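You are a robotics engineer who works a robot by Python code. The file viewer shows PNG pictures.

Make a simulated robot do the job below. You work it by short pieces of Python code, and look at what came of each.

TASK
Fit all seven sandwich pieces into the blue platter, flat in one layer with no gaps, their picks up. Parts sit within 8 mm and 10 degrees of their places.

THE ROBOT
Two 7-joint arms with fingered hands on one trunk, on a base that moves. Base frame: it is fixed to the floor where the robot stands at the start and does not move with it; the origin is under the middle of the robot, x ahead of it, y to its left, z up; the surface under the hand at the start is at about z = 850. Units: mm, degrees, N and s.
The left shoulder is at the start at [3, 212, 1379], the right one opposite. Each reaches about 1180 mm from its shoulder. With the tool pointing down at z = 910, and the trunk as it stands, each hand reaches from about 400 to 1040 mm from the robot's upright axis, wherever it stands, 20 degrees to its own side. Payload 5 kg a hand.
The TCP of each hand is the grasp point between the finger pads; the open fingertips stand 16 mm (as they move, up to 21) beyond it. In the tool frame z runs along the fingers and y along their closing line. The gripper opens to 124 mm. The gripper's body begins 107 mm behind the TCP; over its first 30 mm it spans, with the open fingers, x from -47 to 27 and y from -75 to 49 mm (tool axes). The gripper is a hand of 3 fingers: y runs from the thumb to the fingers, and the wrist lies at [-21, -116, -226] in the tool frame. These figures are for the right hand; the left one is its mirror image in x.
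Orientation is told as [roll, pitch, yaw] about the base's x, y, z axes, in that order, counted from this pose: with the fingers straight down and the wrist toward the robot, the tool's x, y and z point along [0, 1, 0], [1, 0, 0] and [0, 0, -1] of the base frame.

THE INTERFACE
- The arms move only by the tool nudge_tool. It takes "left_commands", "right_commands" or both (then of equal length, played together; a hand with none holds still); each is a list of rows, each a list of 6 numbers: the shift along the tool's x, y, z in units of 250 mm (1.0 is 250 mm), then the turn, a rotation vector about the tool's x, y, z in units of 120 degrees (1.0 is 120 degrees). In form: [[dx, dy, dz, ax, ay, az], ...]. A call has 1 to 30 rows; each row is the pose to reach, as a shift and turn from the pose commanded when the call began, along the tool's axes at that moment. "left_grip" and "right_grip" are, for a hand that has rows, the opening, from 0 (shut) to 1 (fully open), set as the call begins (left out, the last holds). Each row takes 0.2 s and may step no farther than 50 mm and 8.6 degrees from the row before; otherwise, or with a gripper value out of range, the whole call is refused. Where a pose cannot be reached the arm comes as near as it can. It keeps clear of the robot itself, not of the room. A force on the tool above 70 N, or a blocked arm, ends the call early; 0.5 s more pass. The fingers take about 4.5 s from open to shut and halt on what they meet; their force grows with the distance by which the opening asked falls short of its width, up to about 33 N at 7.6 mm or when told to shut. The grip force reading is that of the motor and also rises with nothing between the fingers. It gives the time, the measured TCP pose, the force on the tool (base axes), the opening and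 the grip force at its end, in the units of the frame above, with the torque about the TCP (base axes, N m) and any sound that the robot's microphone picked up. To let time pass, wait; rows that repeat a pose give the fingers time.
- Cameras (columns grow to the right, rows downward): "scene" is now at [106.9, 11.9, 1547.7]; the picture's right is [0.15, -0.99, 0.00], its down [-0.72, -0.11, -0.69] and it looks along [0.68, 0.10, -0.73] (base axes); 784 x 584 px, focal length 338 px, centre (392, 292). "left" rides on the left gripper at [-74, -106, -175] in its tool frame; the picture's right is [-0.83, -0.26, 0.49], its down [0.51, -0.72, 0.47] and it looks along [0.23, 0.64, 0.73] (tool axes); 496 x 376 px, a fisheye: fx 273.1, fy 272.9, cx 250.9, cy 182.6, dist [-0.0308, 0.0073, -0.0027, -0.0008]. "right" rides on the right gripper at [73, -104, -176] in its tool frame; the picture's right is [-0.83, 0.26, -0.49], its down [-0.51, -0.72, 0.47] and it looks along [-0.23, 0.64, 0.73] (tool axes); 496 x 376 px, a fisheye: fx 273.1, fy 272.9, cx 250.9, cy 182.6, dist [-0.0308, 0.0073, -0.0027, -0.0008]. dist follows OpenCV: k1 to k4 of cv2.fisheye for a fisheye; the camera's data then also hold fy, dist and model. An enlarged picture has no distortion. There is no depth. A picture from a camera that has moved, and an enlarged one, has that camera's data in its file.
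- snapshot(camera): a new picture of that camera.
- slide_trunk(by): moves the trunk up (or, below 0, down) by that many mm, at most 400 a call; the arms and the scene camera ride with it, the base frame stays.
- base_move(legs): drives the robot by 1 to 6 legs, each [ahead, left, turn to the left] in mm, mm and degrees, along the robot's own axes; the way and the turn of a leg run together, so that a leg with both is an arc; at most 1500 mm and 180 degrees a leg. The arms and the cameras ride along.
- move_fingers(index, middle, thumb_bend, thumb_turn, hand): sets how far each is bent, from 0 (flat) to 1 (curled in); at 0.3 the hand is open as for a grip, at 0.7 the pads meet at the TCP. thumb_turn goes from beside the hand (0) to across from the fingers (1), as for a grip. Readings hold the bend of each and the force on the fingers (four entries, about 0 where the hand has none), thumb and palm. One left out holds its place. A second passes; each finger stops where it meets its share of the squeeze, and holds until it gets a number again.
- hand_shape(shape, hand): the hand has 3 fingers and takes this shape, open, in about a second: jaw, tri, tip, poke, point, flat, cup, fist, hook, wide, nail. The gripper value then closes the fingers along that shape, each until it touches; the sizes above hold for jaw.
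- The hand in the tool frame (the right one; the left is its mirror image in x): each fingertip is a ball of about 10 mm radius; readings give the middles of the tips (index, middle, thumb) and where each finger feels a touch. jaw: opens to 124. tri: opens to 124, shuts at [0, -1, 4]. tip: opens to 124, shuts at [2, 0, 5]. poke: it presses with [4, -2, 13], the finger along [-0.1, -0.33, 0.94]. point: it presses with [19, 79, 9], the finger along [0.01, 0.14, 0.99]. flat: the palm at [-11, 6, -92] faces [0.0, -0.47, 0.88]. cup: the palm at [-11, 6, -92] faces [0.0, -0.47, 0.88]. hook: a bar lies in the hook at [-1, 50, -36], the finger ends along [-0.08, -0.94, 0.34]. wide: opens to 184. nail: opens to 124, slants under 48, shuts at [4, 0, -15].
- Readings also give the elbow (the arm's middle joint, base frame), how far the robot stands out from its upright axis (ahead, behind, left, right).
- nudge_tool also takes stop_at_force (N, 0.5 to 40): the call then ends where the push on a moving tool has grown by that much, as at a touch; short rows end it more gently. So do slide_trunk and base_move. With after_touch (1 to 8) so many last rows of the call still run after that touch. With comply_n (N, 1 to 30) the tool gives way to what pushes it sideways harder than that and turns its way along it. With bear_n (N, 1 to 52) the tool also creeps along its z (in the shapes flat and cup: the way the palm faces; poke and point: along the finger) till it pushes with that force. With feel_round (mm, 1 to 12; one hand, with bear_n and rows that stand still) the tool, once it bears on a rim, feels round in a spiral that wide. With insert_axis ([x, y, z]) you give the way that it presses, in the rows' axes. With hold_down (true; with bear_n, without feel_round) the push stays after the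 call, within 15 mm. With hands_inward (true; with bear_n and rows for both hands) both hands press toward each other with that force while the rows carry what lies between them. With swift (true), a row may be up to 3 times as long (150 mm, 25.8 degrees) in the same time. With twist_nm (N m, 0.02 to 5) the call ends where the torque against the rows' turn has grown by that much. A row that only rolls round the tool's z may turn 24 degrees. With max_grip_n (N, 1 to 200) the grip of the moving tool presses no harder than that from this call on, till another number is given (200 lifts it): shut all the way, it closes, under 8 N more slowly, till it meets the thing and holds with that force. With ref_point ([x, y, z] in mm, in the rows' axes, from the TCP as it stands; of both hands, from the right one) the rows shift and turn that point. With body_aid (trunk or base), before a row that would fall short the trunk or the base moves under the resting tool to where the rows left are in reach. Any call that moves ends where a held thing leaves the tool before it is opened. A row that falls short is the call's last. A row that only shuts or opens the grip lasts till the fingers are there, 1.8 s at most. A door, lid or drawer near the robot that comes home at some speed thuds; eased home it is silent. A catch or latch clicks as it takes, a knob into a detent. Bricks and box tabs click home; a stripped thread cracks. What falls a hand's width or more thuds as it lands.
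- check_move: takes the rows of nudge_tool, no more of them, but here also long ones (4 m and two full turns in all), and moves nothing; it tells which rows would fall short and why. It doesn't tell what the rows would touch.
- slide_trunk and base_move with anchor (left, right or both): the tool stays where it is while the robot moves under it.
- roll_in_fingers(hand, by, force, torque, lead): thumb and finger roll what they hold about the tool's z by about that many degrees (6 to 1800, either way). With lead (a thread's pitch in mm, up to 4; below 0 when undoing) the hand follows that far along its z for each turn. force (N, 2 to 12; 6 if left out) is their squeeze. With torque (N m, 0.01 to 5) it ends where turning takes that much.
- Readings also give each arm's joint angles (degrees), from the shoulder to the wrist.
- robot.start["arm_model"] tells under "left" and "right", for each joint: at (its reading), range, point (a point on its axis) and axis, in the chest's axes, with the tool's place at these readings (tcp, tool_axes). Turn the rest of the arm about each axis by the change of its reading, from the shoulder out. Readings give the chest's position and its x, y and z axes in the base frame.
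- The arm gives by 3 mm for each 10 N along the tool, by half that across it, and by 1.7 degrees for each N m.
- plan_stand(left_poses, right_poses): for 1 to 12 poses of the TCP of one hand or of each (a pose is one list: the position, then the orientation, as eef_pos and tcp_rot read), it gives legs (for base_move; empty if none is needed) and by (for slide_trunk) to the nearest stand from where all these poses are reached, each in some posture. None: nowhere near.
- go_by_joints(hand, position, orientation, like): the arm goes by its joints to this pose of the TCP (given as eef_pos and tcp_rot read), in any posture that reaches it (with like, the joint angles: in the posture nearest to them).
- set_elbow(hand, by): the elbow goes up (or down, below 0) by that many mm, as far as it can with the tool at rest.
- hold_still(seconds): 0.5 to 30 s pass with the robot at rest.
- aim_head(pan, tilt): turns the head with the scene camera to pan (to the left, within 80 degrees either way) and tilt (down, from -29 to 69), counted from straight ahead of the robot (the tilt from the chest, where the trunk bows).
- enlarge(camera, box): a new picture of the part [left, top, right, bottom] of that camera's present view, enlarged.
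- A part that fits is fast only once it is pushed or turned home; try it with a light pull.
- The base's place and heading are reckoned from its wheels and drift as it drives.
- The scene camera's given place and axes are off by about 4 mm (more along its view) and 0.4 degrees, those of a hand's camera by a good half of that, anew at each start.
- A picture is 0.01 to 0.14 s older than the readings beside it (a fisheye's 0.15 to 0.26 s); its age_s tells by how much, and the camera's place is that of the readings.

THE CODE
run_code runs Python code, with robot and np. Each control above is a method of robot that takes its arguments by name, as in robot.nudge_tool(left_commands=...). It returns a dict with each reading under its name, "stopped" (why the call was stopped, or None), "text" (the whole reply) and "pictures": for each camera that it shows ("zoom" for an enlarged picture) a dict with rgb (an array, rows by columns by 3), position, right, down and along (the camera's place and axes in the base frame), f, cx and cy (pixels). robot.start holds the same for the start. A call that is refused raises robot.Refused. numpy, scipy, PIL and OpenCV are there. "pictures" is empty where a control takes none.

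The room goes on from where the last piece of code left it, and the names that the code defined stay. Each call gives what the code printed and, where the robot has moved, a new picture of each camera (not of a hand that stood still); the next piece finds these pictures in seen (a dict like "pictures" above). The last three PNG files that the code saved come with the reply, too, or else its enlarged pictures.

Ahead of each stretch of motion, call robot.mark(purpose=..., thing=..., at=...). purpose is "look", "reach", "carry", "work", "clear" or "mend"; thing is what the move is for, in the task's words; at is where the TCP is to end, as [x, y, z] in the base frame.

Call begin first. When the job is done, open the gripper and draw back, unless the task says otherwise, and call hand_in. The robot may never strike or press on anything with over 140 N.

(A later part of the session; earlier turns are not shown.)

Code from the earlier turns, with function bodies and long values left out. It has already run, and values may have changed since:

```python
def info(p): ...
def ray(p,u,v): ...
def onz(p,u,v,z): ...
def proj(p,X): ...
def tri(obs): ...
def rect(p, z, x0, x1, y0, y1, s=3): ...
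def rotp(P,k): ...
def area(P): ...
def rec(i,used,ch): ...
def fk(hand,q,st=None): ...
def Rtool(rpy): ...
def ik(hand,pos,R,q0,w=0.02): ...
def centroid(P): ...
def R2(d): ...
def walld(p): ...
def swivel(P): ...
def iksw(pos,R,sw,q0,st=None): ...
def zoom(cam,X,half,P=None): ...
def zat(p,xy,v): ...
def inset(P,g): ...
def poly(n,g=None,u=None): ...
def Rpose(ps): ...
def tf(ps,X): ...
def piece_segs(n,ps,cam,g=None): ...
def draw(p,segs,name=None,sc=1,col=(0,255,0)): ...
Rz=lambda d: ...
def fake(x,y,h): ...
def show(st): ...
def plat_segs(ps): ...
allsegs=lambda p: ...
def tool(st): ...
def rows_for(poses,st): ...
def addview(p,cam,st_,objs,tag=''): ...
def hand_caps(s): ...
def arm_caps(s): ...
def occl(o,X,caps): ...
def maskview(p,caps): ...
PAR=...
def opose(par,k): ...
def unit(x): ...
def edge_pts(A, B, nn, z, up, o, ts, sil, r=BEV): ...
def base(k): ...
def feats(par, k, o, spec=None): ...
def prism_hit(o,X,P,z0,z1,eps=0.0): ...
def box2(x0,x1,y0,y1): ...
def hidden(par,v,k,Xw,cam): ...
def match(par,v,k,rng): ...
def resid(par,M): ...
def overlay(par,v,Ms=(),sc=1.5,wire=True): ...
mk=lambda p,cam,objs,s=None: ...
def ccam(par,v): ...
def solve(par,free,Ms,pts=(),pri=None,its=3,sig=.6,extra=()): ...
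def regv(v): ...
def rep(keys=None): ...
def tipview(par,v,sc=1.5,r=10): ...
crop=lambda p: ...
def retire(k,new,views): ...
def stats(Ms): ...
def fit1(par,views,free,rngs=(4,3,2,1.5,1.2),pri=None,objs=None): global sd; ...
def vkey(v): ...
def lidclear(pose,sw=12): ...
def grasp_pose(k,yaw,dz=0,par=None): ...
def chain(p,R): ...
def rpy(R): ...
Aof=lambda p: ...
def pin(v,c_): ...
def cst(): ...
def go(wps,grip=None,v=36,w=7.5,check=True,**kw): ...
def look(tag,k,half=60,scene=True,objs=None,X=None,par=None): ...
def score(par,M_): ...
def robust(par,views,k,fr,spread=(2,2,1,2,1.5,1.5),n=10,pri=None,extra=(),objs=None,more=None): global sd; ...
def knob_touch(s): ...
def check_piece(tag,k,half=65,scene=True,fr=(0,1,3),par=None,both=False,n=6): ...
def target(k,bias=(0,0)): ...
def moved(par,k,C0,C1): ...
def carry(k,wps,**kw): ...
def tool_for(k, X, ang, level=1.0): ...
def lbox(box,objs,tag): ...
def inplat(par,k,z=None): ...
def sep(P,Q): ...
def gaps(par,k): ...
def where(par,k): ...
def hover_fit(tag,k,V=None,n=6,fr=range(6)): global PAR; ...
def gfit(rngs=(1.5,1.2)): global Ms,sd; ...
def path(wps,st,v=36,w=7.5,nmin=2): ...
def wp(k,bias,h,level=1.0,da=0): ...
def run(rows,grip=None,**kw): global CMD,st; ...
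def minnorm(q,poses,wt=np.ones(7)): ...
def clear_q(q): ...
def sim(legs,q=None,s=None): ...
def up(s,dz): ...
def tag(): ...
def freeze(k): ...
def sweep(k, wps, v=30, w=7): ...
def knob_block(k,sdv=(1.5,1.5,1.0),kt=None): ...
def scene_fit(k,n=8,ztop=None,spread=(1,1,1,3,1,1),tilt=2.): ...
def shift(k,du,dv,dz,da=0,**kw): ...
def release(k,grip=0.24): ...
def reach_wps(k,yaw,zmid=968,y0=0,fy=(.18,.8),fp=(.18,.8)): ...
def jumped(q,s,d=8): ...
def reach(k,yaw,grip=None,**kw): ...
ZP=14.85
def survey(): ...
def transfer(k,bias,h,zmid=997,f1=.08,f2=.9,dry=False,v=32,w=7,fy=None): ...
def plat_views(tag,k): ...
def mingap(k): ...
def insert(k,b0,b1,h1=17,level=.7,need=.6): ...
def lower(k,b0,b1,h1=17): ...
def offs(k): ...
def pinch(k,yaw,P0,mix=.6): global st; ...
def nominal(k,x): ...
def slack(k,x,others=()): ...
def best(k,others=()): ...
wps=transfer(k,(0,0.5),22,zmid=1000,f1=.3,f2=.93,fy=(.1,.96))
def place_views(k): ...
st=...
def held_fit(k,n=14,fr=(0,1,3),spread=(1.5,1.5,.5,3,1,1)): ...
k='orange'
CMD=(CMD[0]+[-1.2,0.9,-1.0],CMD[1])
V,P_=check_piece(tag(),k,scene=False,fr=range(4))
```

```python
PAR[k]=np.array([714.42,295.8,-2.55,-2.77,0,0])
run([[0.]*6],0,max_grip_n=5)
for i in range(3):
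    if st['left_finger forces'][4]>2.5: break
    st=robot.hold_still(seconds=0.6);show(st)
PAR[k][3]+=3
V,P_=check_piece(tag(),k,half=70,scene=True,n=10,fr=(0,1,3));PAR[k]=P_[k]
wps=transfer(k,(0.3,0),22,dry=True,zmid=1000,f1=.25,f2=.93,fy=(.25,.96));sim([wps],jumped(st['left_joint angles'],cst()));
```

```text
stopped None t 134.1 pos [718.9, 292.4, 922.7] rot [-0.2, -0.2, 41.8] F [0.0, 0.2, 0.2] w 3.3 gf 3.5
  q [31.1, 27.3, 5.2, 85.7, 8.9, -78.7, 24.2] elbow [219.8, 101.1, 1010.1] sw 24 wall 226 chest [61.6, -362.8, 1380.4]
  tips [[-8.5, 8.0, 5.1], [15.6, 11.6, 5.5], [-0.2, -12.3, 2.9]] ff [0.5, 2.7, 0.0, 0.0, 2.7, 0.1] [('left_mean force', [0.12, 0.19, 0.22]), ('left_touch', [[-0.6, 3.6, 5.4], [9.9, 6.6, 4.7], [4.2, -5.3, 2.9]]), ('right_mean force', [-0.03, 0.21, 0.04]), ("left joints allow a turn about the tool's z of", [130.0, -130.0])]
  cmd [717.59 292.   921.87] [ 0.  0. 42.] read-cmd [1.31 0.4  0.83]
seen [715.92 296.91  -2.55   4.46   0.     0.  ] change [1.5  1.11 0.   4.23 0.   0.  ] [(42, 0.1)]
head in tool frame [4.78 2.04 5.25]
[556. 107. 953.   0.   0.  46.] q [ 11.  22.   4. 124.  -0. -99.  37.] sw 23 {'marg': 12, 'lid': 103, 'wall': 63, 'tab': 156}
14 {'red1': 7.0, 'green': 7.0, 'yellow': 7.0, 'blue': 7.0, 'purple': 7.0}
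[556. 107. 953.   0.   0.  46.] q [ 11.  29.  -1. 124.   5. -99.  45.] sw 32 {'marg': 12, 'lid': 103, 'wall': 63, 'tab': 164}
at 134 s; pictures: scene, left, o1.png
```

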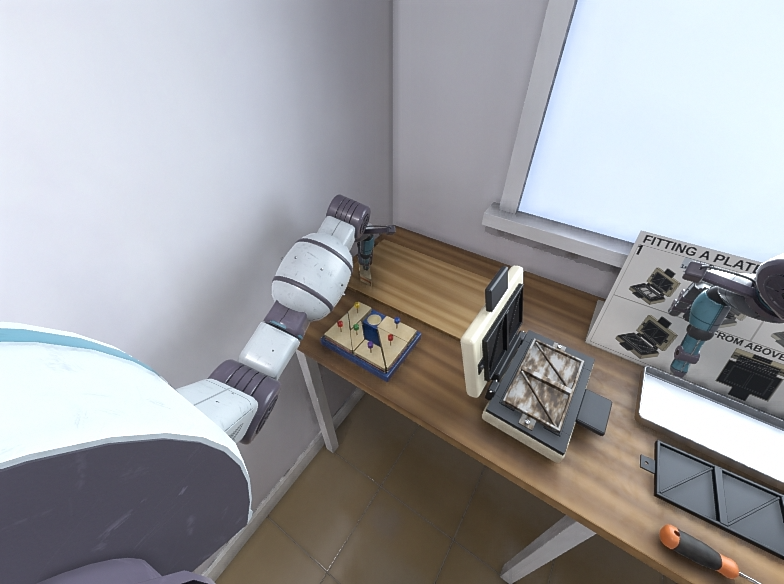

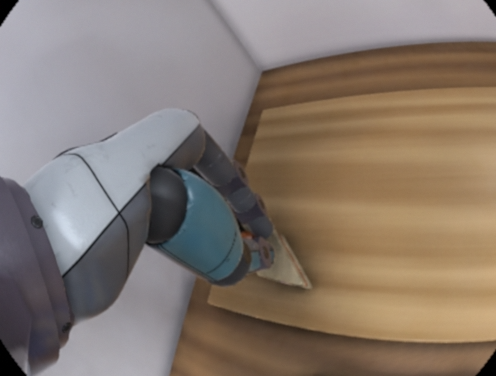

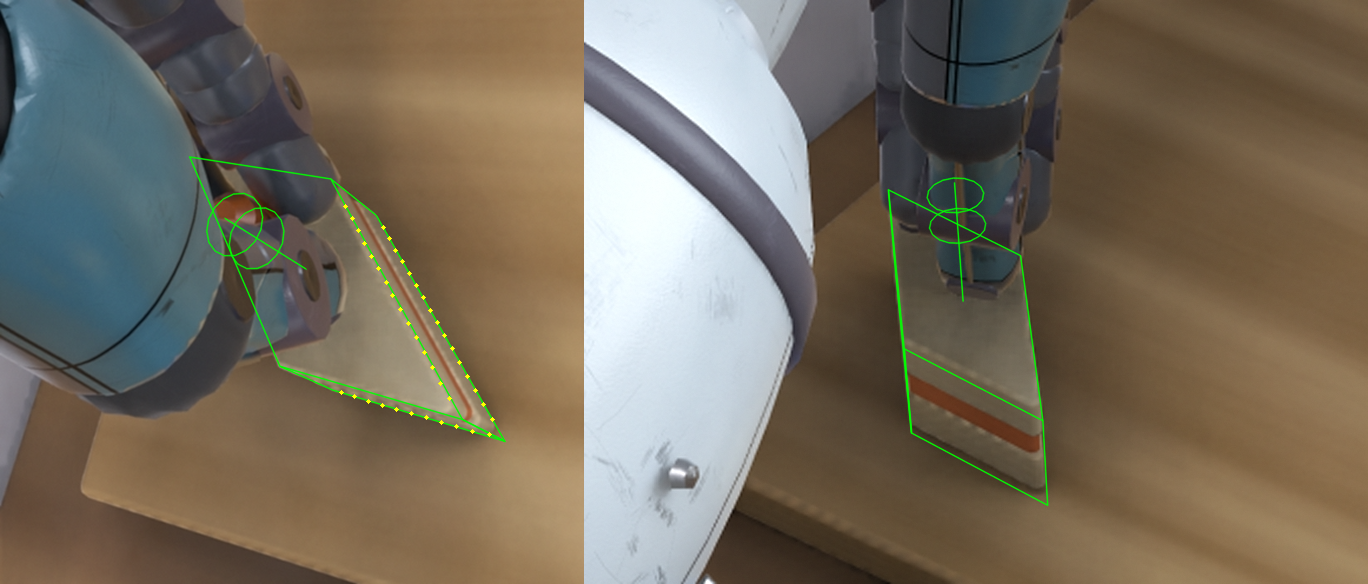

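```python
wps=transfer(k,(0.3,0),22,zmid=1000,f1=.25,f2=.93,fy=(.25,.96),v=28)
V,P_=check_piece(tag(),k,half=70,fr=(0,1,3),both=False,n=10);PAR[k]=P_[k]
hover_fit(tag(),k,n=10);
```

```text
[556. 107. 953.   0.   0.  46.] q [ 11.  22.   4. 124.  -0. -99.  37.] sw 23 {'marg': 12, 'lid': 103, 'wall': 63, 'tab': 156}
16 {'red1': 7.0, 'green': 7.0, 'yellow': 7.0, 'blue': 7.0, 'purple': 7.0}
stopped None t 137.6 pos [555.5, 104.7, 952.7] rot [-0.5, 0.2, 46.0] F [0.6, 0.1, 0.4] w 3.6 gf 3.7
  q [10.9, 21.9, 3.9, 124.0, 0.5, -99.0, 37.6] elbow [88.0, 40.2, 942.1] sw 24 wall 268 chest [61.4, -362.8, 1380.7]
  tips [[-8.1, 6.6, 4.4], [15.1, 12.0, 5.0], [0.7, -12.9, 3.8]] ff [1.6, 4.6, 0.0, 0.0, 3.5, 0.0] [('left_touch', [[0.1, 4.4, 3.9], [9.8, 7.4, 5.7], [2.5, -5.1, 4.2]]), ("left joints allow a turn about the tool's z of", [250.0, -100.0])]
  cmd [556.07 106.94 953.04] [ 0.    0.   46.03] read-cmd [-0.57 -2.24 -0.34]
[769.0, 260.0, 471.0, 606.0]
seen [553.65 114.21  28.62   6.07  -0.    -0.  ] change [-0.4   2.48  0.   -2.42  0.    0.  ] [(41, 0.08)]
head in tool frame [6.79 3.55 5.25]
sd [0.42 0.41 0.78 0.26 0.66 0.74] views [-0.84 -0.13 -1.38 -0.    0.27 -0.1 ] [-0.02  0.08  0.21  0.    0.    0.  ]
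[('lp85', 'plat', 50, 0.2), ('lp85', 'orange', 38, 0.08), ('lp85', 'plat', 22, 0.09), ('lp85', 'orange', 22, 0.05), ('lp85', 'plat', 51, 0.1), ('lp85', 'orange', 34, 0.07), ('lp85', 'plat', 48, 0.11), ('lp85', 'orange', 4, 0.15), ('sp85', 'plat', 70, 0.1), ('sp85', 'orange', 73, 0.06), ('sp85', 'plat', 7, 0.2), ('sp85', 'orange', 73, 0.07)]
orange off (u,v) [ 2.74 -0.46] underside over rim 23.0 angle -2.45 tilt [-2.23 -0.74] gaps {'cup': -0.8, 'blue': 1.8, 'purple': 0.0, 'red1': 0.9, 'yellow': 7.0, 'green': 4.4}
head in tool frame [5.19 1.27 4.27]
at 138 s; pictures: scene, left, o1.png
```

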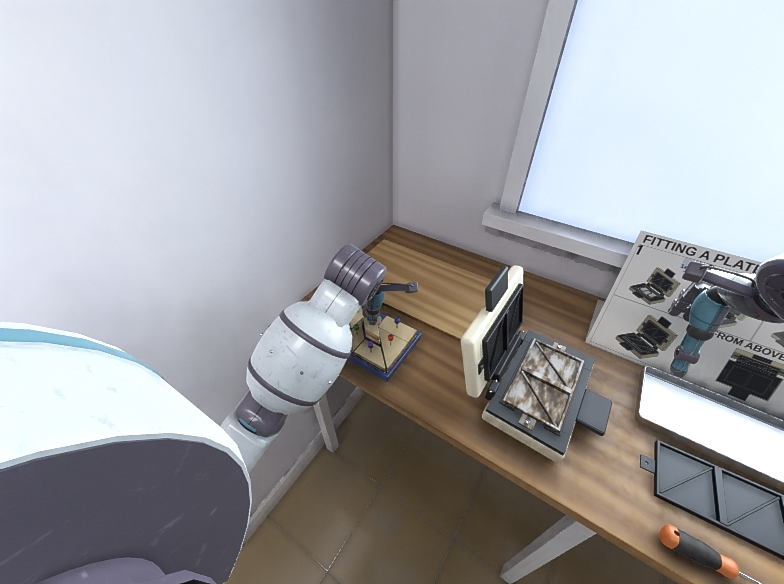

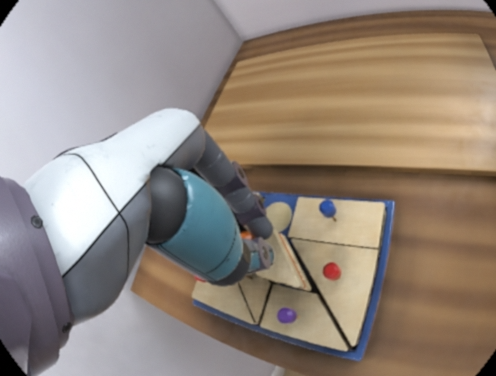

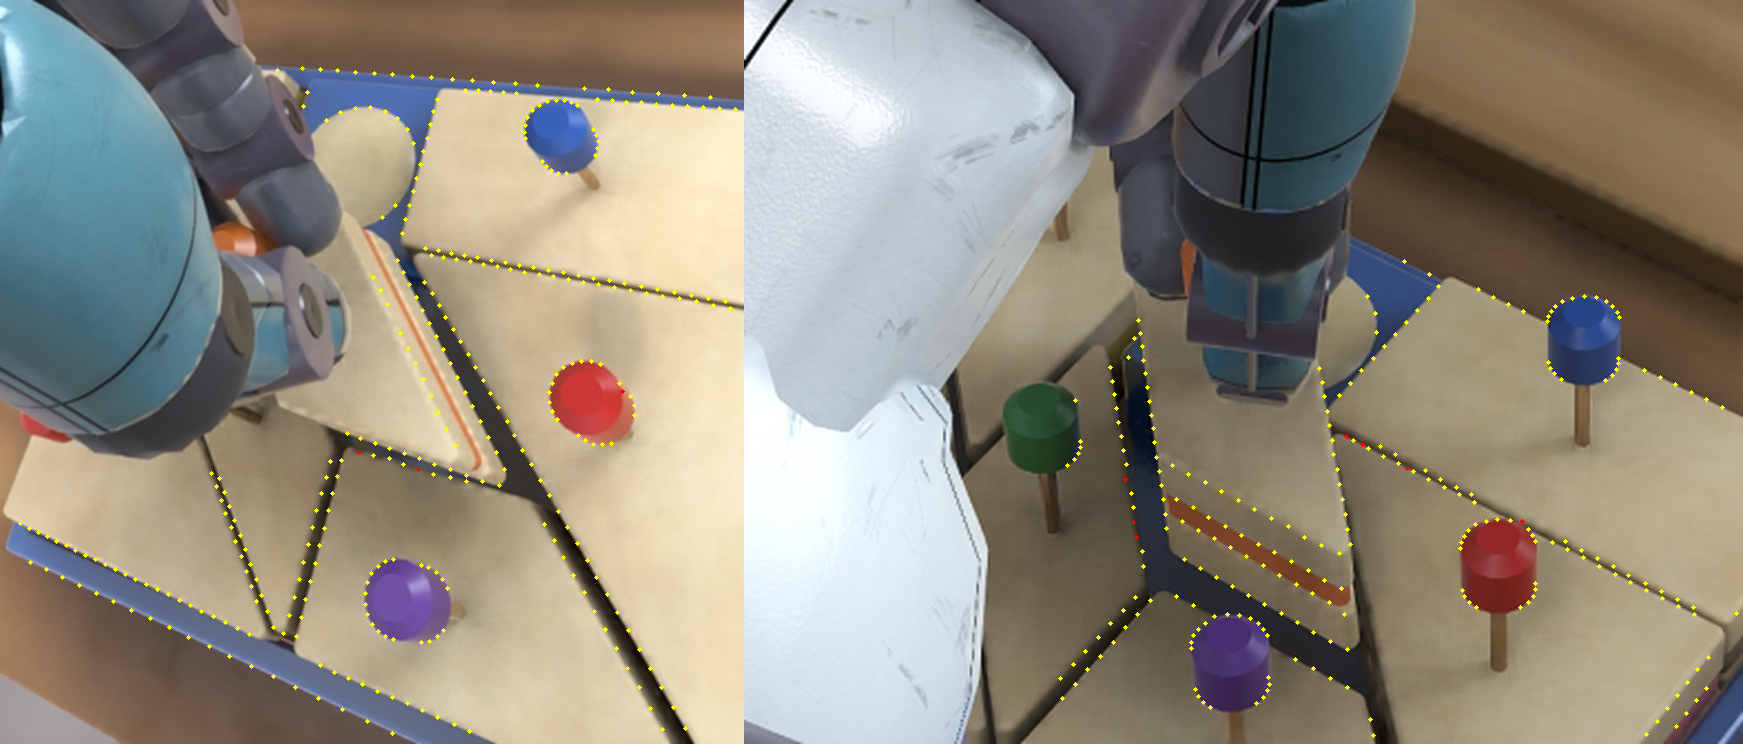

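```python
print(k, CMD)
carry(k,[wp(k,(0.3,0),18,.7)],w=4)
hover_fit(tag(),k,n=8)
```

```text
orange (array([556.07, 106.94, 953.04]), array([[-0.72,  0.69,  0.  ],
       [ 0.69,  0.72,  0.  ],
       [-0.  ,  0.  , -1.  ]]))
stopped None t 138.9 pos [559.0, 108.4, 946.9] rot [1.4, -0.7, 48.5] F [0.3, -1.0, -0.4] w 3.6 gf 3.2
  q [11.5, 21.6, 2.2, 123.1, -3.3, -99.8, 39.2] elbow [89.9, 36.3, 939.7] sw 23 wall 272 chest [61.3, -362.9, 1380.7]
  tips [[-8.1, 6.6, 4.4], [15.1, 12.0, 5.0], [0.7, -12.9, 3.8]] ff [1.5, 4.6, 0.0, 0.0, 3.5, 0.0] [('left_touch', [[-1.1, 3.6, 4.0], [9.6, 6.4, 5.3], [3.6, -5.0, 3.8]]), ("left joints allow a turn about the tool's z of", [250.0, -100.0])]
  cmd [556.91 107.89 947.91] [ 1.47 -0.74 48.47] read-cmd [ 2.09  0.51 -1.01]
sd [0.39 0.41 0.72 0.32 0.68 0.74] views [ 0.57 -0.22 -0.4  -0.01  0.03 -0.05] [ 0.01  0.09  0.18 -0.    0.   -0.  ]
[('lp86', 'plat', 53, 0.2), ('lp86', 'orange', 42, 0.1), ('lp86', 'plat', 22, 0.1), ('lp86', 'orange', 23, 0.1), ('lp86', 'plat', 54, 0.01), ('lp86', 'orange', 36, 0.1), ('lp86', 'plat', 50, 0.1), ('lp86', 'orange', 7, 0.69), ('sp86', 'plat', 59, 0.1), ('sp86', 'orange', 60, 0.1), ('sp86', 'plat', 2, 0.2), ('sp86', 'orange', 60, 0.1)]
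orange off (u,v) [0.58 0.44] underside over rim 19.4 angle 0.18 tilt [-0.7 -0.5] gaps {'cup': 0.2, 'blue': 1.5, 'purple': 3.0, 'red1': 2.3, 'yellow': 3.7, 'green': 3.5}
head in tool frame [4.96 1.29 2.84]
at 139 s; pictures: scene, left, o1.png
```

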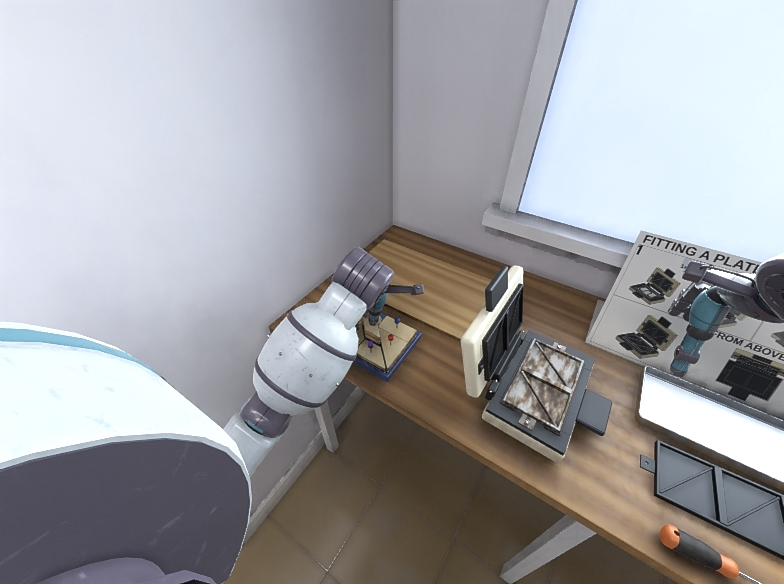

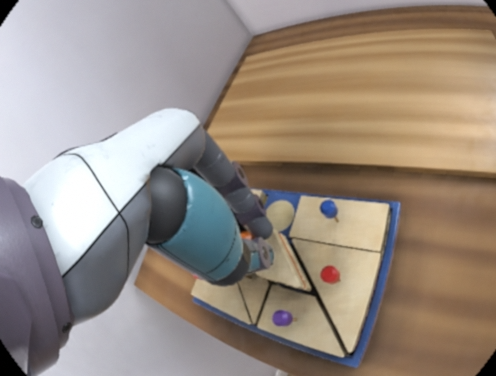

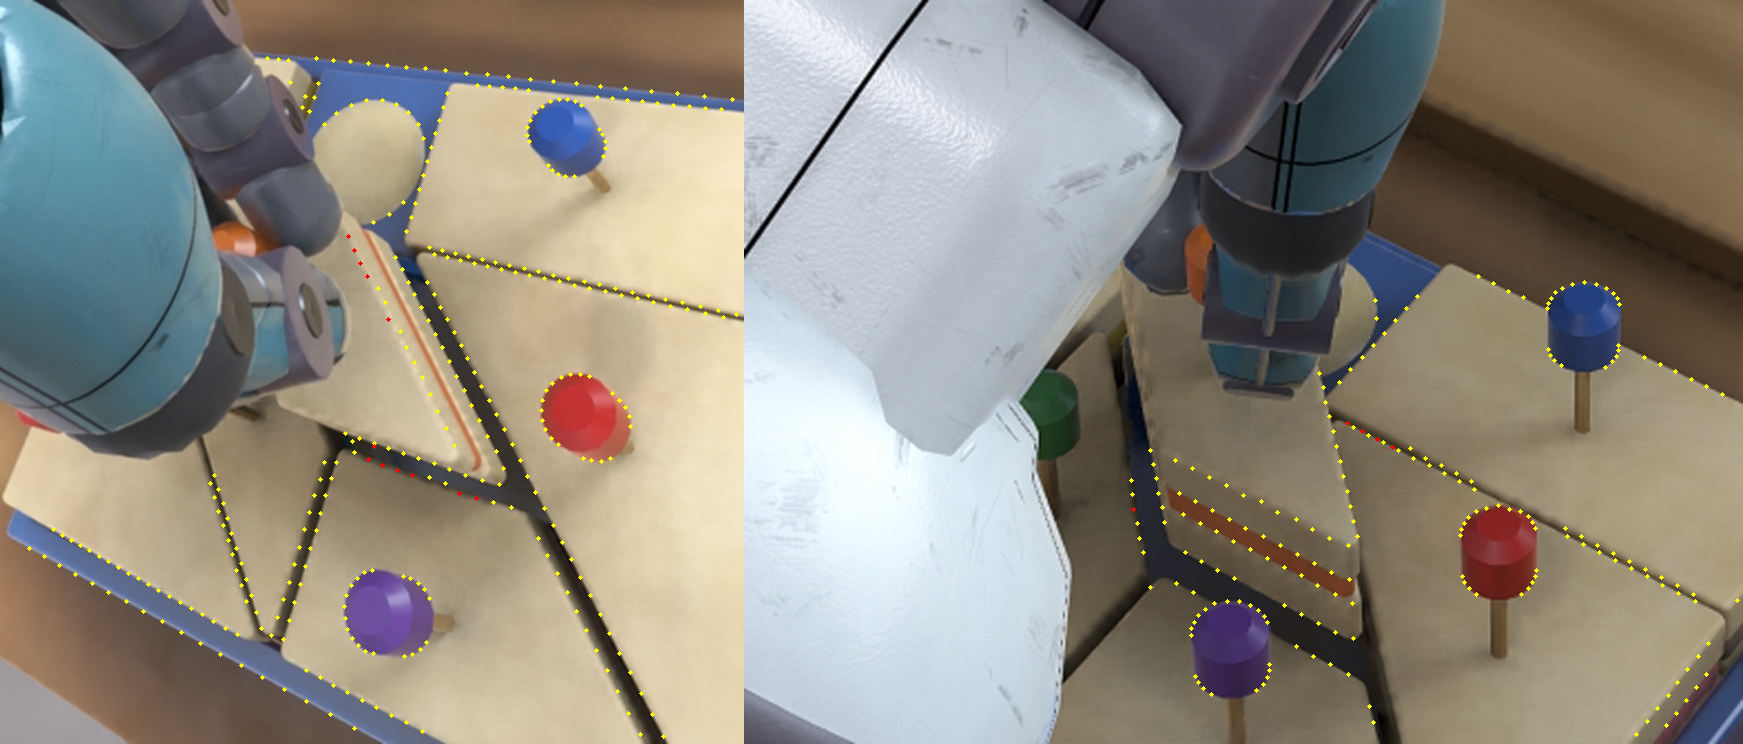

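```python
W=[wp(k,(0.5,-0.3),12,0),wp(k,(1.0,-0.9),6,0),wp(k,(1.0,-0.9),-3,0),wp(k,(0.8,-0.9),-13.0,0)]
print(np.round(W,2))
carry(k,W,v=4.8,stop_at_force=3)
hover_fit(tag(),k,n=6)
```

```text
[[556.16 107.85 940.49   1.47  -0.74  48.29]
 [555.64 107.26 934.49   1.47  -0.74  48.29]
 [555.64 107.26 925.49   1.47  -0.74  48.29]
 [555.61 107.46 915.49   1.47  -0.74  48.29]]
stopped None t 141.3 pos [556.2, 107.3, 916.1] rot [1.4, -0.7, 48.5] F [0.1, 0.4, 2.4] w 2.1 gf 4.6
  q [9.1, 20.9, 1.9, 121.3, -4.3, -95.8, 40.1] elbow [70.8, 26.9, 932.8] sw 24 wall 279 chest [61.2, -363.0, 1380.7]
  tips [[-9.3, 7.0, 3.7], [16.1, 12.3, 5.8], [0.7, -12.9, 3.8]] ff [0.4, 4.5, 0.1, 0.0, 4.3, 0.1] [('left_touch', [[-1.0, 3.5, 4.2], [11.4, 6.9, 4.8], [3.6, -4.7, 4.6]]), ("left joints allow a turn about the tool's z of", [250.0, -110.0])]
  cmd [555.61 107.46 915.49] [ 1.47 -0.74 48.29] read-cmd [ 0.59 -0.16  0.61]
sd [0.6  0.77 2.4  0.51 4.64 2.21] views [-0.5  -1.27 -1.31 -0.09  0.01 -0.22] [ 0.02  0.03  0.15 -0.    0.    0.  ]
[('lp87', 'plat', 32, 0.1), ('lp87', 'orange', 23, 0.09), ('lp87', 'plat', 24, 0.0), ('lp87', 'orange', 17, 0.01), ('lp87', 'plat', 42, 0.1), ('lp87', 'orange', 19, 0.09), ('lp87', 'plat', 33, 0.2), ('lp87', 'orange', 3, 0.1), ('sp87', 'plat', 55, 0.1), ('sp87', 'orange', 15, 0.09), ('sp87', 'plat', 5, 0.2), ('sp87', 'orange', 15, 0.0)]
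orange off (u,v) [-0.27  0.21] underside over rim -14.0 angle 1.40 tilt [-1.3  -1.61] gaps {'cup': 0.5, 'blue': 2.6, 'purple': 2.8, 'red1': 2.0, 'yellow': 2.4, 'green': 1.8}
head in tool frame [6.26 2.52 3.95]
at 141 s; pictures: scene, left, o1.png
```

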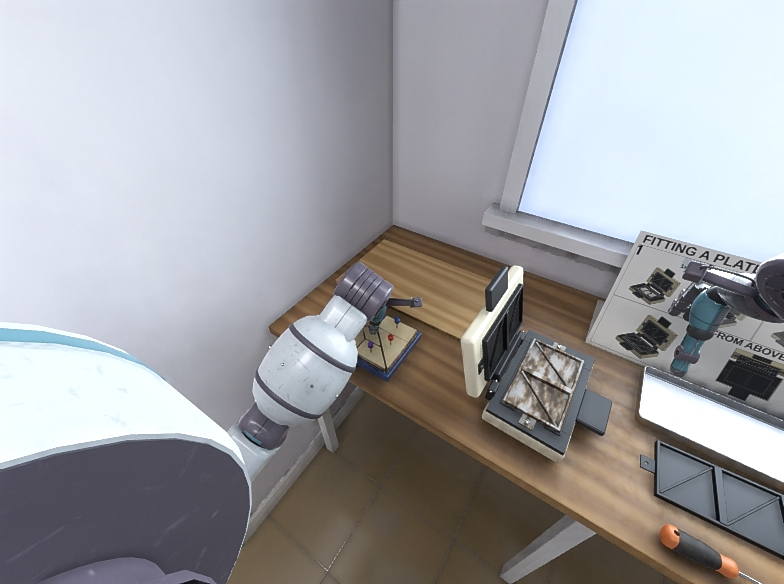

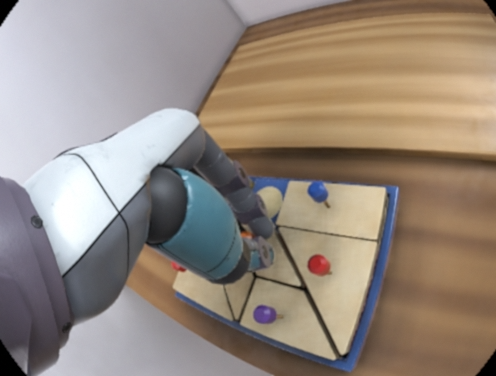

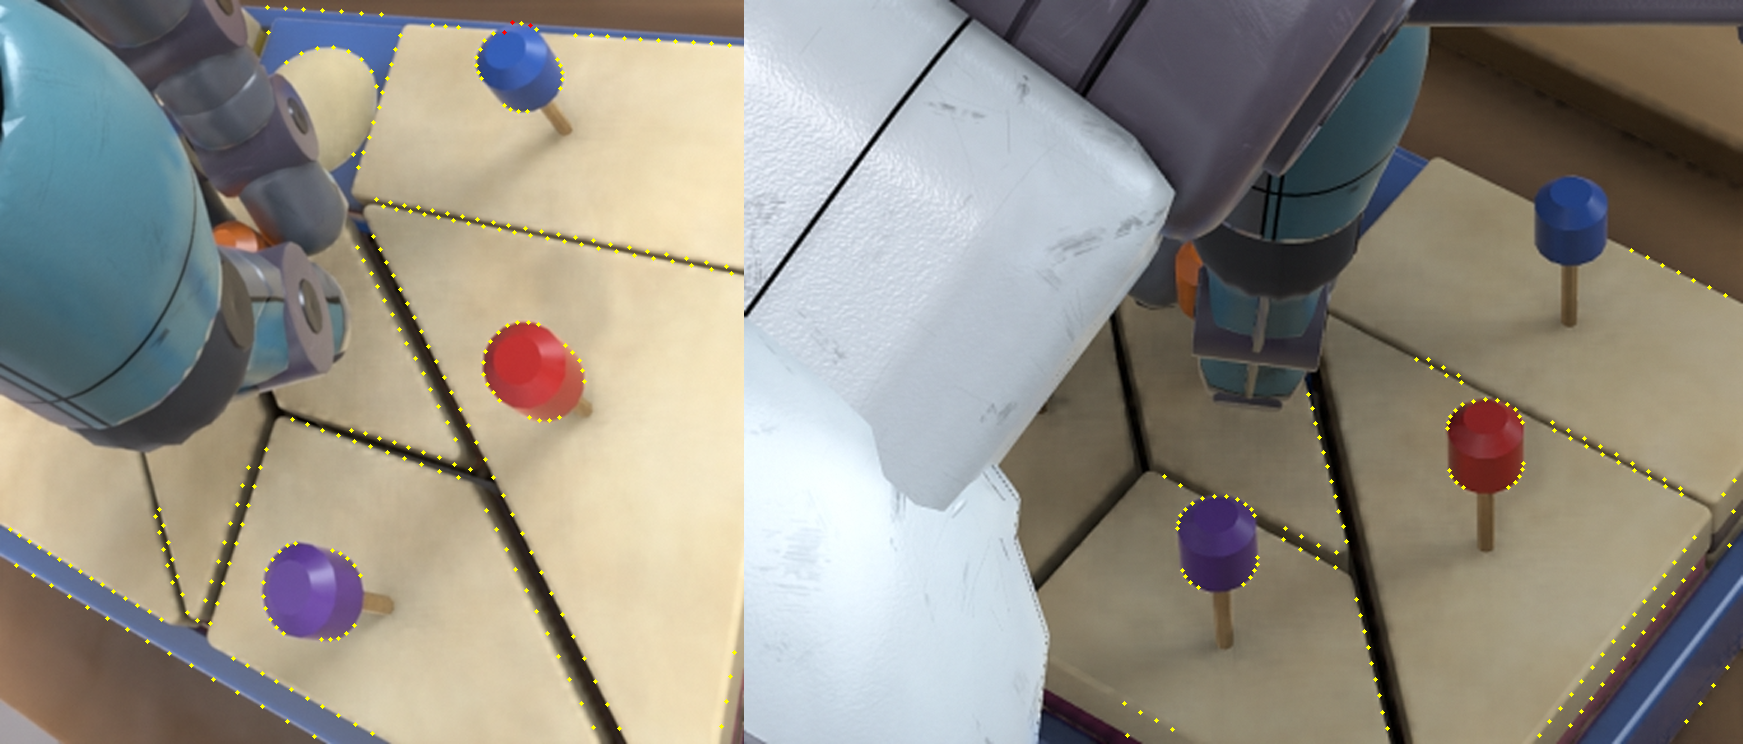

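```python
c=cst(); print(c)
OUT=[up(c,32),[600,140,1000,0,0,46],[690,240,1040,0,0,42]]
print(sim([OUT]))
release(k,0.2)
```

```text
{'stopped': None, 'text': "t: 141.3\nleft_eef_pos: [556.2, 107.3, 916.1]\nleft_tcp_rot: [1.4, -0.7, 48.5]\nleft_wrist_force: [0.1, 0.4, 2.4]\nleft_torque: [0.0, 0.01, 0.06]\nleft_grip_width: 2.1\nleft_grasp_force: 4.6\nleft_shape: jaw\nleft_bend: [0.71, 0.68, 0.69, 1.0]\nleft_finger forces: [0.4, 4.5, 0.1, 0.0, 4.3, 0.1]\nleft_fingertips: [[-9.3, 7.0, 3.7], [16.1, 12.3, 5.8], [0.7, -12.9, 3.8]]\nleft_touch: [[-1.0, 3.5, 4.2], [11.4, 6.9, 4.8], [3.6, -4.7, 4.6]]\nleft_joint angles: [9.1, 20.9, 1.9, 121.3, -4.3, -95.8, 40.1]\nleft_elbow: [70.8, 26.9, 932.8]\nright_eef_pos: [767.9, -421.7, 1106.0]\nright_tcp_rot: [0.0, 0.1, 8.9]\nright_wrist_force: [0.1, 0.2, 0.6]\nright_torque: [0.0, 0.0, 0.0]\nright_grip_width: 123.9\nright_grasp_force: 0.1\nright_shape: jaw\nright_bend: [0.3, 0.3, 0.3, 0.97]\nright_finger forces: [0.0, 0.0, 0.1, 0.1, 0.1, 0.0]\nright_fingertips: [[9.3, 71.2, 4.1], [-16.2, 72.1, 5.2], [0.5, -72.1, 2.0]]\nright_joint angles: [57.3, 41.9, -45.6, 114.9, 38.5, -91.9, 49.8]\nright_elbow: [458.3, -821.5, 1159.4]\nleft joints allow a turn about the tool's z of: [250.0, -110.0]\ntrunk travel left (down, up): [-564.0, 0.0]\nrobot x, y, heading: [78.5, -361.0, 8.9]\nstands out: [769.0, 260.0, 461.0, 606.0]\nchest position: [61.2, -363.0, 1380.7]\nchest axes: [[0.9811, 0.1542, -0.1172], [-0.1553, 0.9879, 0.0001], [0.1158, 0.0181, 0.9931]]\nhead pan, tilt: [32.9, 43.0]", 't': 141.3, 'left_eef_pos': array([555.61, 107.46, 915.49]), 'left_tcp_rot': array([ 1.47, -0.74, 48.29]), 'left_wrist_force': [0.1, 0.4, 2.4], 'left_torque': [0.0, 0.01, 0.06], 'left_grip_width': 2.1, 'left_grasp_force': 4.6, 'left_shape': 'jaw', 'left_bend': [0.71, 0.68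, 0.69, 1.0], 'left_finger forces': [0.4, 4.5, 0.1, 0.0, 4.3, 0.1], 'left_fingertips': [[-9.3, 7.0, 3.7], [16.1, 12.3, 5.8], [0.7, -12.9, 3.8]], 'left_touch': [[-1.0, 3.5, 4.2], [11.4, 6.9, 4.8], [3.6, -4.7, 4.6]], 'left_joint angles': [9.1, 20.9, 1.9, 121.3, -4.3, -95.8, 40.1], 'left_elbow': [70.8, 26.9, 932.8], 'right_eef_pos': [767.9, -421.7, 1106.0], 'right_tcp_rot': [0.0, 0.1, 8.9], 'right_wrist_force': [0.1, 0.2, 0.6], 'right_torque': [0.0, 0.0, 0.0], 'right_grip_width': 123.9, 'right_grasp_force': 0.1, 'right_shape': 'jaw', 'right_bend': [0.3, 0.3, 0.3, 0.97], 'right_finger forces': [0.0, 0.0, 0.1, 0.1, 0.1, 0.0], 'right_fingertips': [[9.3, 71.2, 4.1], [-16.2, 72.1, 5.2], [0.5, -72.1, 2.0]], 'right_joint angles': [57.3, 41.9, -45.6, 114.9, 38.5, -91.9, 49.8], 'right_elbow': [458.3, -821.5, 1159.4], "left joints allow a turn about the tool's z of": [250.0, -110.0], 'trunk travel left (down, up)': [-564.0, 0.0], 'robot x, y, heading': [78.5, -361.0, 8.9], 'stands out': [769.0, 260.0, 461.0, 606.0], 'chest position': [61.2, -363.0, 1380.7], 'chest axes': [[0.9811, 0.1542, -0.1172], [-0.1553, 0.9879, 0.0001], [0.1158, 0.0181, 0.9931]], 'head pan, tilt': [32.9, 43.0], 'pictures': {}}
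[ 690  240 1040    0    0   42] q [ 33.  28.   5. 101.   9. -96.  26.] sw 23 {'marg': 13, 'lid': 88, 'wall': 111, 'tab': 169}
(array([ 33.17,  28.13,   5.03, 100.53,   9.34, -95.68,  26.12]), {'stopped': None, 'text': "t: 141.3\nleft_eef_pos: [556.2, 107.3, 916.1]\nleft_tcp_rot: [1.4, -0.7, 48.5]\nleft_wrist_force: [0.1, 0.4, 2.4]\nleft_torque: [0.0, 0.01, 0.06]\nleft_grip_width: 2.1\nleft_grasp_force: 4.6\nleft_shape: jaw\nleft_bend: [0.71, 0.68, 0.69, 1.0]\nleft_finger forces: [0.4, 4.5, 0.1, 0.0, 4.3, 0.1]\nleft_fingertips: [[-9.3, 7.0, 3.7], [16.1, 12.3, 5.8], [0.7, -12.9, 3.8]]\nleft_touch: [[-1.0, 3.5, 4.2], [11.4, 6.9, 4.8], [3.6, -4.7, 4.6]]\nleft_joint angles: [9.1, 20.9, 1.9, 121.3, -4.3, -95.8, 40.1]\nleft_elbow: [70.8, 26.9, 932.8]\nright_eef_pos: [767.9, -421.7, 1106.0]\nright_tcp_rot: [0.0, 0.1, 8.9]\nright_wrist_force: [0.1, 0.2, 0.6]\nright_torque: [0.0, 0.0, 0.0]\nright_grip_width: 123.9\nright_grasp_force: 0.1\nright_shape: jaw\nright_bend: [0.3, 0.3, 0.3, 0.97]\nright_finger forces: [0.0, 0.0, 0.1, 0.1, 0.1, 0.0]\nright_fingertips: [[9.3, 71.2, 4.1], [-16.2, 72.1, 5.2], [0.5, -72.1, 2.0]]\nright_joint angles: [57.3, 41.9, -45.6, 114.9, 38.5, -91.9, 49.8]\nright_elbow: [458.3, -821.5, 1159.4]\nleft joints allow a turn about the tool's z of: [250.0, -110.0]\ntrunk travel left (down, up): [-564.0, 0.0]\nrobot x, y, heading: [78.5, -361.0, 8.9]\nstands out: [769.0, 260.0, 461.0, 606.0]\nchest position: [61.2, -363.0, 1380.7]\nchest axes: [[0.9811, 0.1542, -0.1172], [-0.1553, 0.9879, 0.0001], [0.1158, 0.0181, 0.9931]]\nhead pan, tilt: [32.9, 43.0]", 't': 141.3, 'left_eef_pos': [690, 240, 1040], 'left_tcp_rot': [0, 0, 42], 'left_wrist_force': [0.1, 0.4, 2.4], 'left_torque': [0.0, 0.01, 0.06], 'left_grip_width': 2.1, 'left_grasp_force': 4.6, 'left_shape': 'jaw',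 'left_bend': [0.71, 0.68, 0.69, 1.0], 'left_finger forces': [0.4, 4.5, 0.1, 0.0, 4.3, 0.1], 'left_fingertips': [[-9.3, 7.0, 3.7], [16.1, 12.3, 5.8], [0.7, -12.9, 3.8]], 'left_touch': [[-1.0, 3.5, 4.2], [11.4, 6.9, 4.8], [3.6, -4.7, 4.6]], 'left_joint angles': [9.1, 20.9, 1.9, 121.3, -4.3, -95.8, 40.1], 'left_elbow': [70.8, 26.9, 932.8], 'right_eef_pos': [767.9, -421.7, 1106.0], 'right_tcp_rot': [0.0, 0.1, 8.9], 'right_wrist_force': [0.1, 0.2, 0.6], 'right_torque': [0.0, 0.0, 0.0], 'right_grip_width': 123.9, 'right_grasp_force': 0.1, 'right_shape': 'jaw', 'right_bend': [0.3, 0.3, 0.3, 0.97], 'right_finger forces': [0.0, 0.0, 0.1, 0.1, 0.1, 0.0], 'right_fingertips': [[9.3, 71.2, 4.1], [-16.2, 72.1, 5.2], [0.5, -72.1, 2.0]], 'right_joint angles': [57.3, 41.9, -45.6, 114.9, 38.5, -91.9, 49.8], 'right_elbow': [458.3, -821.5, 1159.4], "left joints allow a turn about the tool's z of": [250.0, -110.0], 'trunk travel left (down, up)': [-564.0, 0.0], 'robot x, y, heading': [78.5, -361.0, 8.9], 'stands out': [769.0, 260.0, 461.0, 606.0], 'chest position': [61.2, -363.0, 1380.7], 'chest axes': [[0.9811, 0.1542, -0.1172], [-0.1553, 0.9879, 0.0001], [0.1158, 0.0181, 0.9931]], 'head pan, tilt': [32.9, 43.0], 'pictures': {}})
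stopped None t 142.9 pos [556.2, 107.3, 915.8] rot [1.4, -0.7, 48.5] F [0.9, -0.2, -0.6] w 22.6 gf 0.0
  q [9.0, 20.9, 1.9, 121.3, -4.3, -95.8, 40.1] elbow [70.8, 26.9, 932.8] sw 24 wall 279 chest [61.3, -362.9, 1380.7]
  tips [[-8.5, 21.9, 4.9], [16.2, 21.7, 5.1], [-0.3, -23.3, 4.0]] ff [0.0, 0.0, 0.0, 0.0, 0.1, 0.1] [('left_mean force', [-0.01, 0.19, 0.7]), ('right_mean force', [0.15, -0.03, 0.05]), ("left joints allow a turn about the tool's z of", [250.0, -110.0])]
  cmd [555.61 107.46 915.49] [ 1.47 -0.74 48.29] read-cmd [ 0.59 -0.16  0.31]
at 143 s; pictures: scene, left
```

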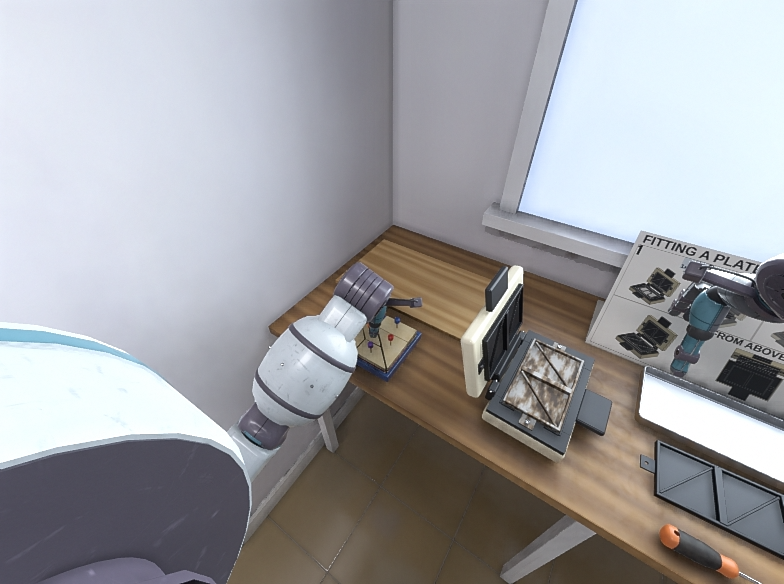

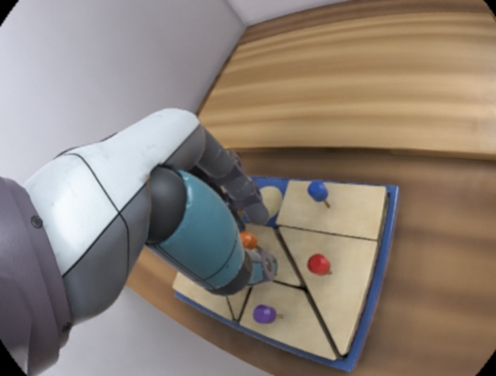

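```python
robot.mark(purpose="clear", thing="the filled blue platter", at=[690,240,1040])
go([up(cst(),34)],None,v=14)
go([[590,130,1000,0,0,46],[690,240,1040,0,0,42]],1.0,v=16)
survey()
```

```text
stopped None t 144.8 pos [556.3, 106.9, 948.4] rot [1.5, -0.6, 48.5] F [-0.3, -0.2, -0.9] w 22.6 gf 0.0
  q [11.3, 21.8, 2.1, 123.5, -3.1, -100.1, 39.3] elbow [90.7, 37.2, 940.2] sw 24 wall 271 chest [60.9, -362.8, 1380.9]
  tips [[-8.5, 21.9, 4.9], [16.2, 21.7, 5.1], [-0.3, -23.3, 4.0]] ff [0.1, 0.0, 0.1, 0.0, 0.0, 0.1] [("left joints allow a turn about the tool's z of", [250.0, -100.0])]
  cmd [555.61 107.46 949.49] [ 1.47 -0.74 48.29] read-cmd [ 0.69 -0.56 -1.09]
stopped None t 148.5 pos [691.3, 239.1, 1039.8] rot [-0.1, -0.2, 42.3] F [-0.2, -0.1, -1.4] w 118.0 gf 0.1
  q [33.3, 27.9, 5.1, 100.2, 9.0, -95.5, 26.0] elbow [229.0, 105.8, 1017.5] sw 22 wall 223 chest [61.0, -362.9, 1380.9]
  tips [[-8.5, 71.1, 3.8], [14.8, 72.7, 5.3], [-0.4, -71.7, 2.1]] ff [0.1, 0.0, 0.0, 0.1, 0.1, 0.1] [("left joints allow a turn about the tool's z of", [210.0, -180.0])]
  cmd [ 690.  240. 1040.] [ 0.  0. 42.] read-cmd [ 1.3 -0.9 -0.2]
[ 0.12  0.01  0.08 -0.    0.   -0.01]
[('sp88', 'plat', 127, 0.1), ('sp88', 'blue', 87, 0.1), ('sp88', 'purple', 100, 0.09), ('sp88', 'red1', 118, 0.1), ('sp88', 'yellow', 75, 0.1), ('sp88', 'red2', 99, 0.09), ('sp88', 'green', 55, 0.1), ('sp88', 'orange', 48, 0.1)]
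blue off (u,v) [0.66 0.24] underside over rim -12.5 angle 0.19 tilt [0. 0.] gaps {'R': 0.9, 'F': 1.2, 'cup': 1.2, 'red1': 0.4, 'orange': 3.7}
purple off (u,v) [ 0.59 -1.17] underside over rim -12.5 angle 0.20 tilt [0. 0.] gaps {'R': 1.9, 'N': 0.3, 'red1': 3.5, 'red2': 4.7, 'green': 2.3, 'orange': 1.1}
red1 off (u,v) [1.61 1.08] underside over rim -12.5 angle 0.06 tilt [0. 0.] gaps {'R': -0.0, 'N': 3.7, 'cup': 3.2, 'blue': 0.4, 'purple': 3.5, 'orange': 3.1}
yellow off (u,v) [-1.11  1.59] underside over rim -12.5 angle 0.55 tilt [0. 0.] gaps {'L': 0.2, 'F': -0.1, 'cup': 1.6, 'red2': 0.9, 'green': 1.4, 'orange': 2.5}
red2 off (u,v) [-1.08 -0.13] underside over rim -12.5 angle -1.34 tilt [0. 0.] gaps {'L': -0.1, 'N': 0.1, 'purple': 4.7, 'yellow': 0.9, 'green': 0.2}
green off (u,v) [-0.48 -2.45] underside over rim -12.5 angle -0.40 tilt [0. 0.] gaps {'N': -0.1, 'cup': 3.9, 'purple': 2.3, 'yellow': 1.4, 'red2': 0.2, 'orange': 0.6}
orange off (u,v) [-0.07 -1.55] underside over rim -12.5 angle 1.47 tilt [0. 0.] gaps {'cup': 2.2, 'blue': 3.7, 'purple': 1.1, 'red1': 3.1, 'yellow': 2.5, 'green': 0.6}
at 149 s; pictures: scene, left, o2.png
```

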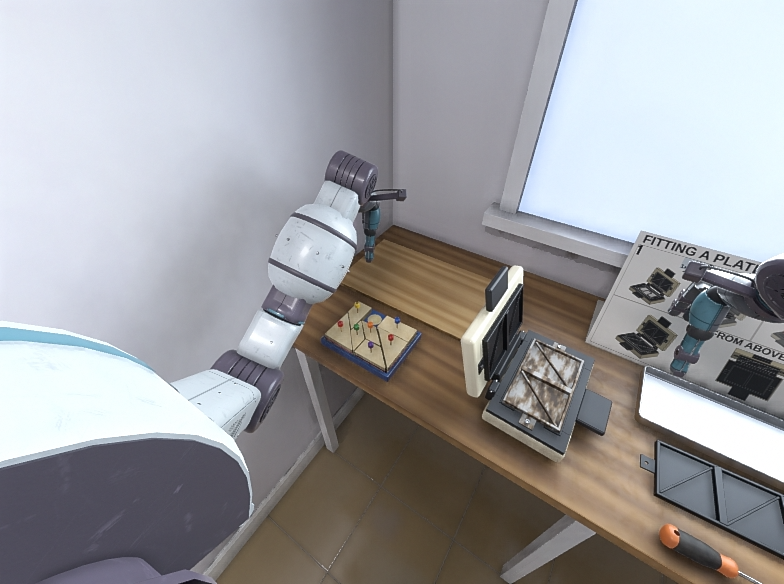

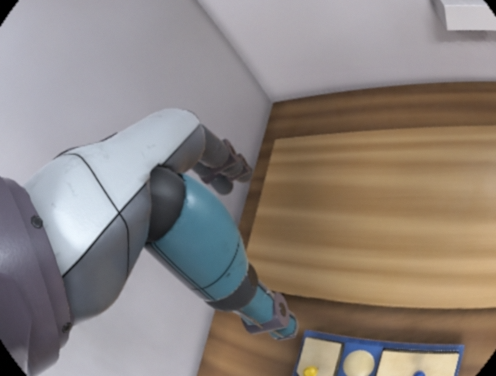

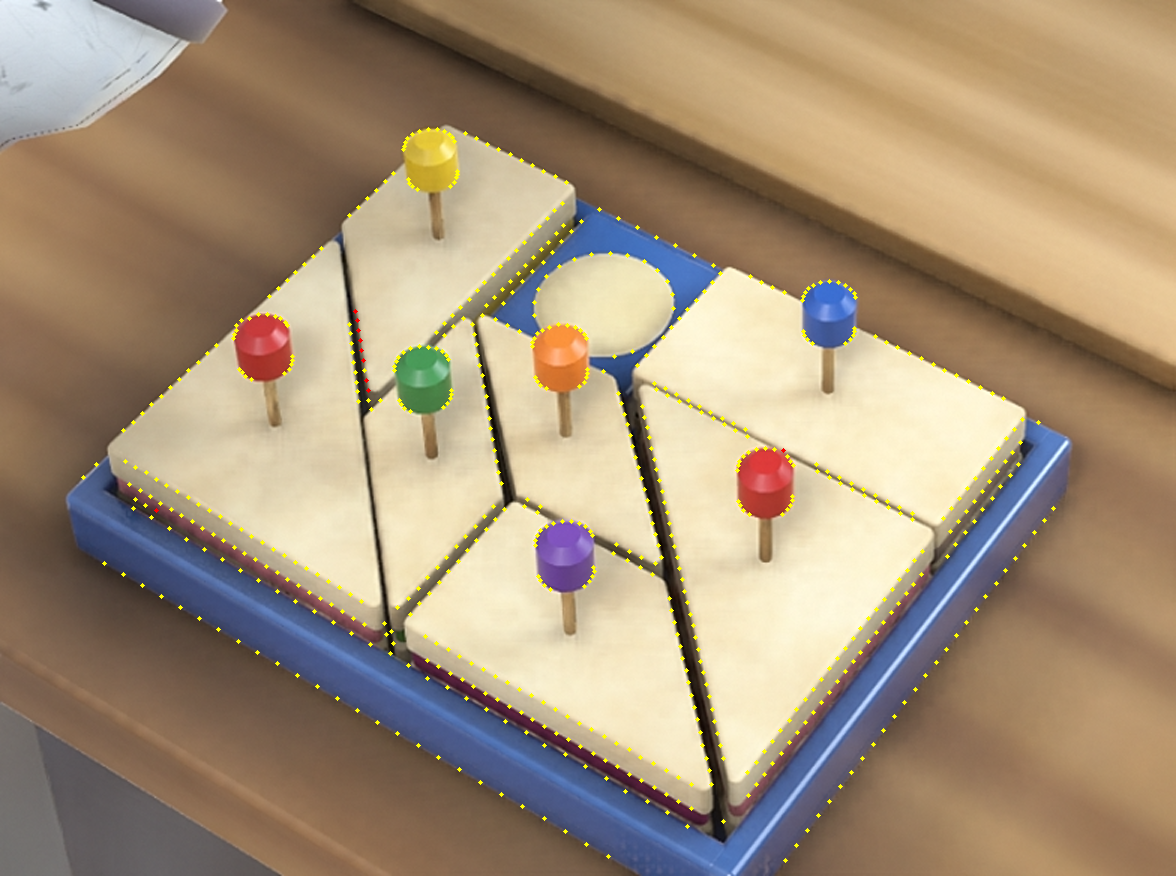

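```python
r=robot.enlarge(camera="scene",box=[305,290,436,388])
print({a:r.get(a) for a in ['t','left_grip_width','right_grip_width','left_eef_pos','right_eef_pos']})
```

```text
{'t': None, 'left_grip_width': None, 'right_grip_width': None, 'left_eef_pos': None, 'right_eef_pos': None}
at 149 s; pictures: 694_zoom.png
```

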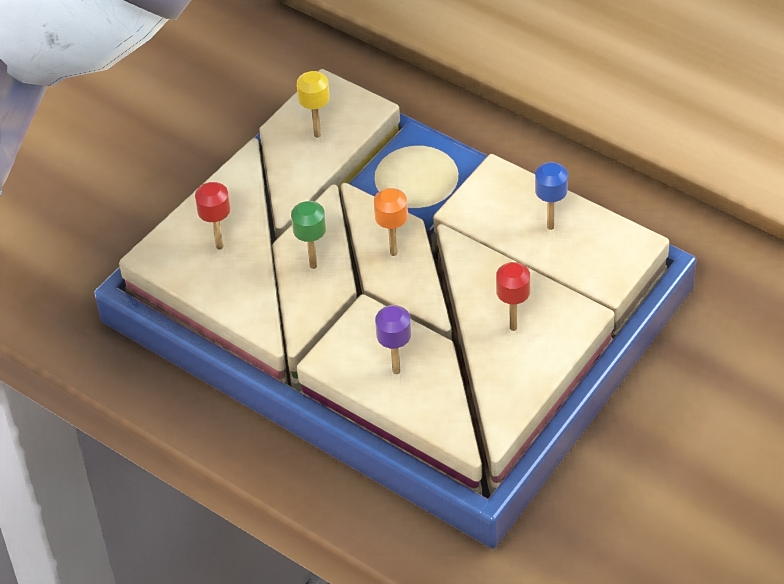

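Request:
hand_in()

```text
Handed in.
```

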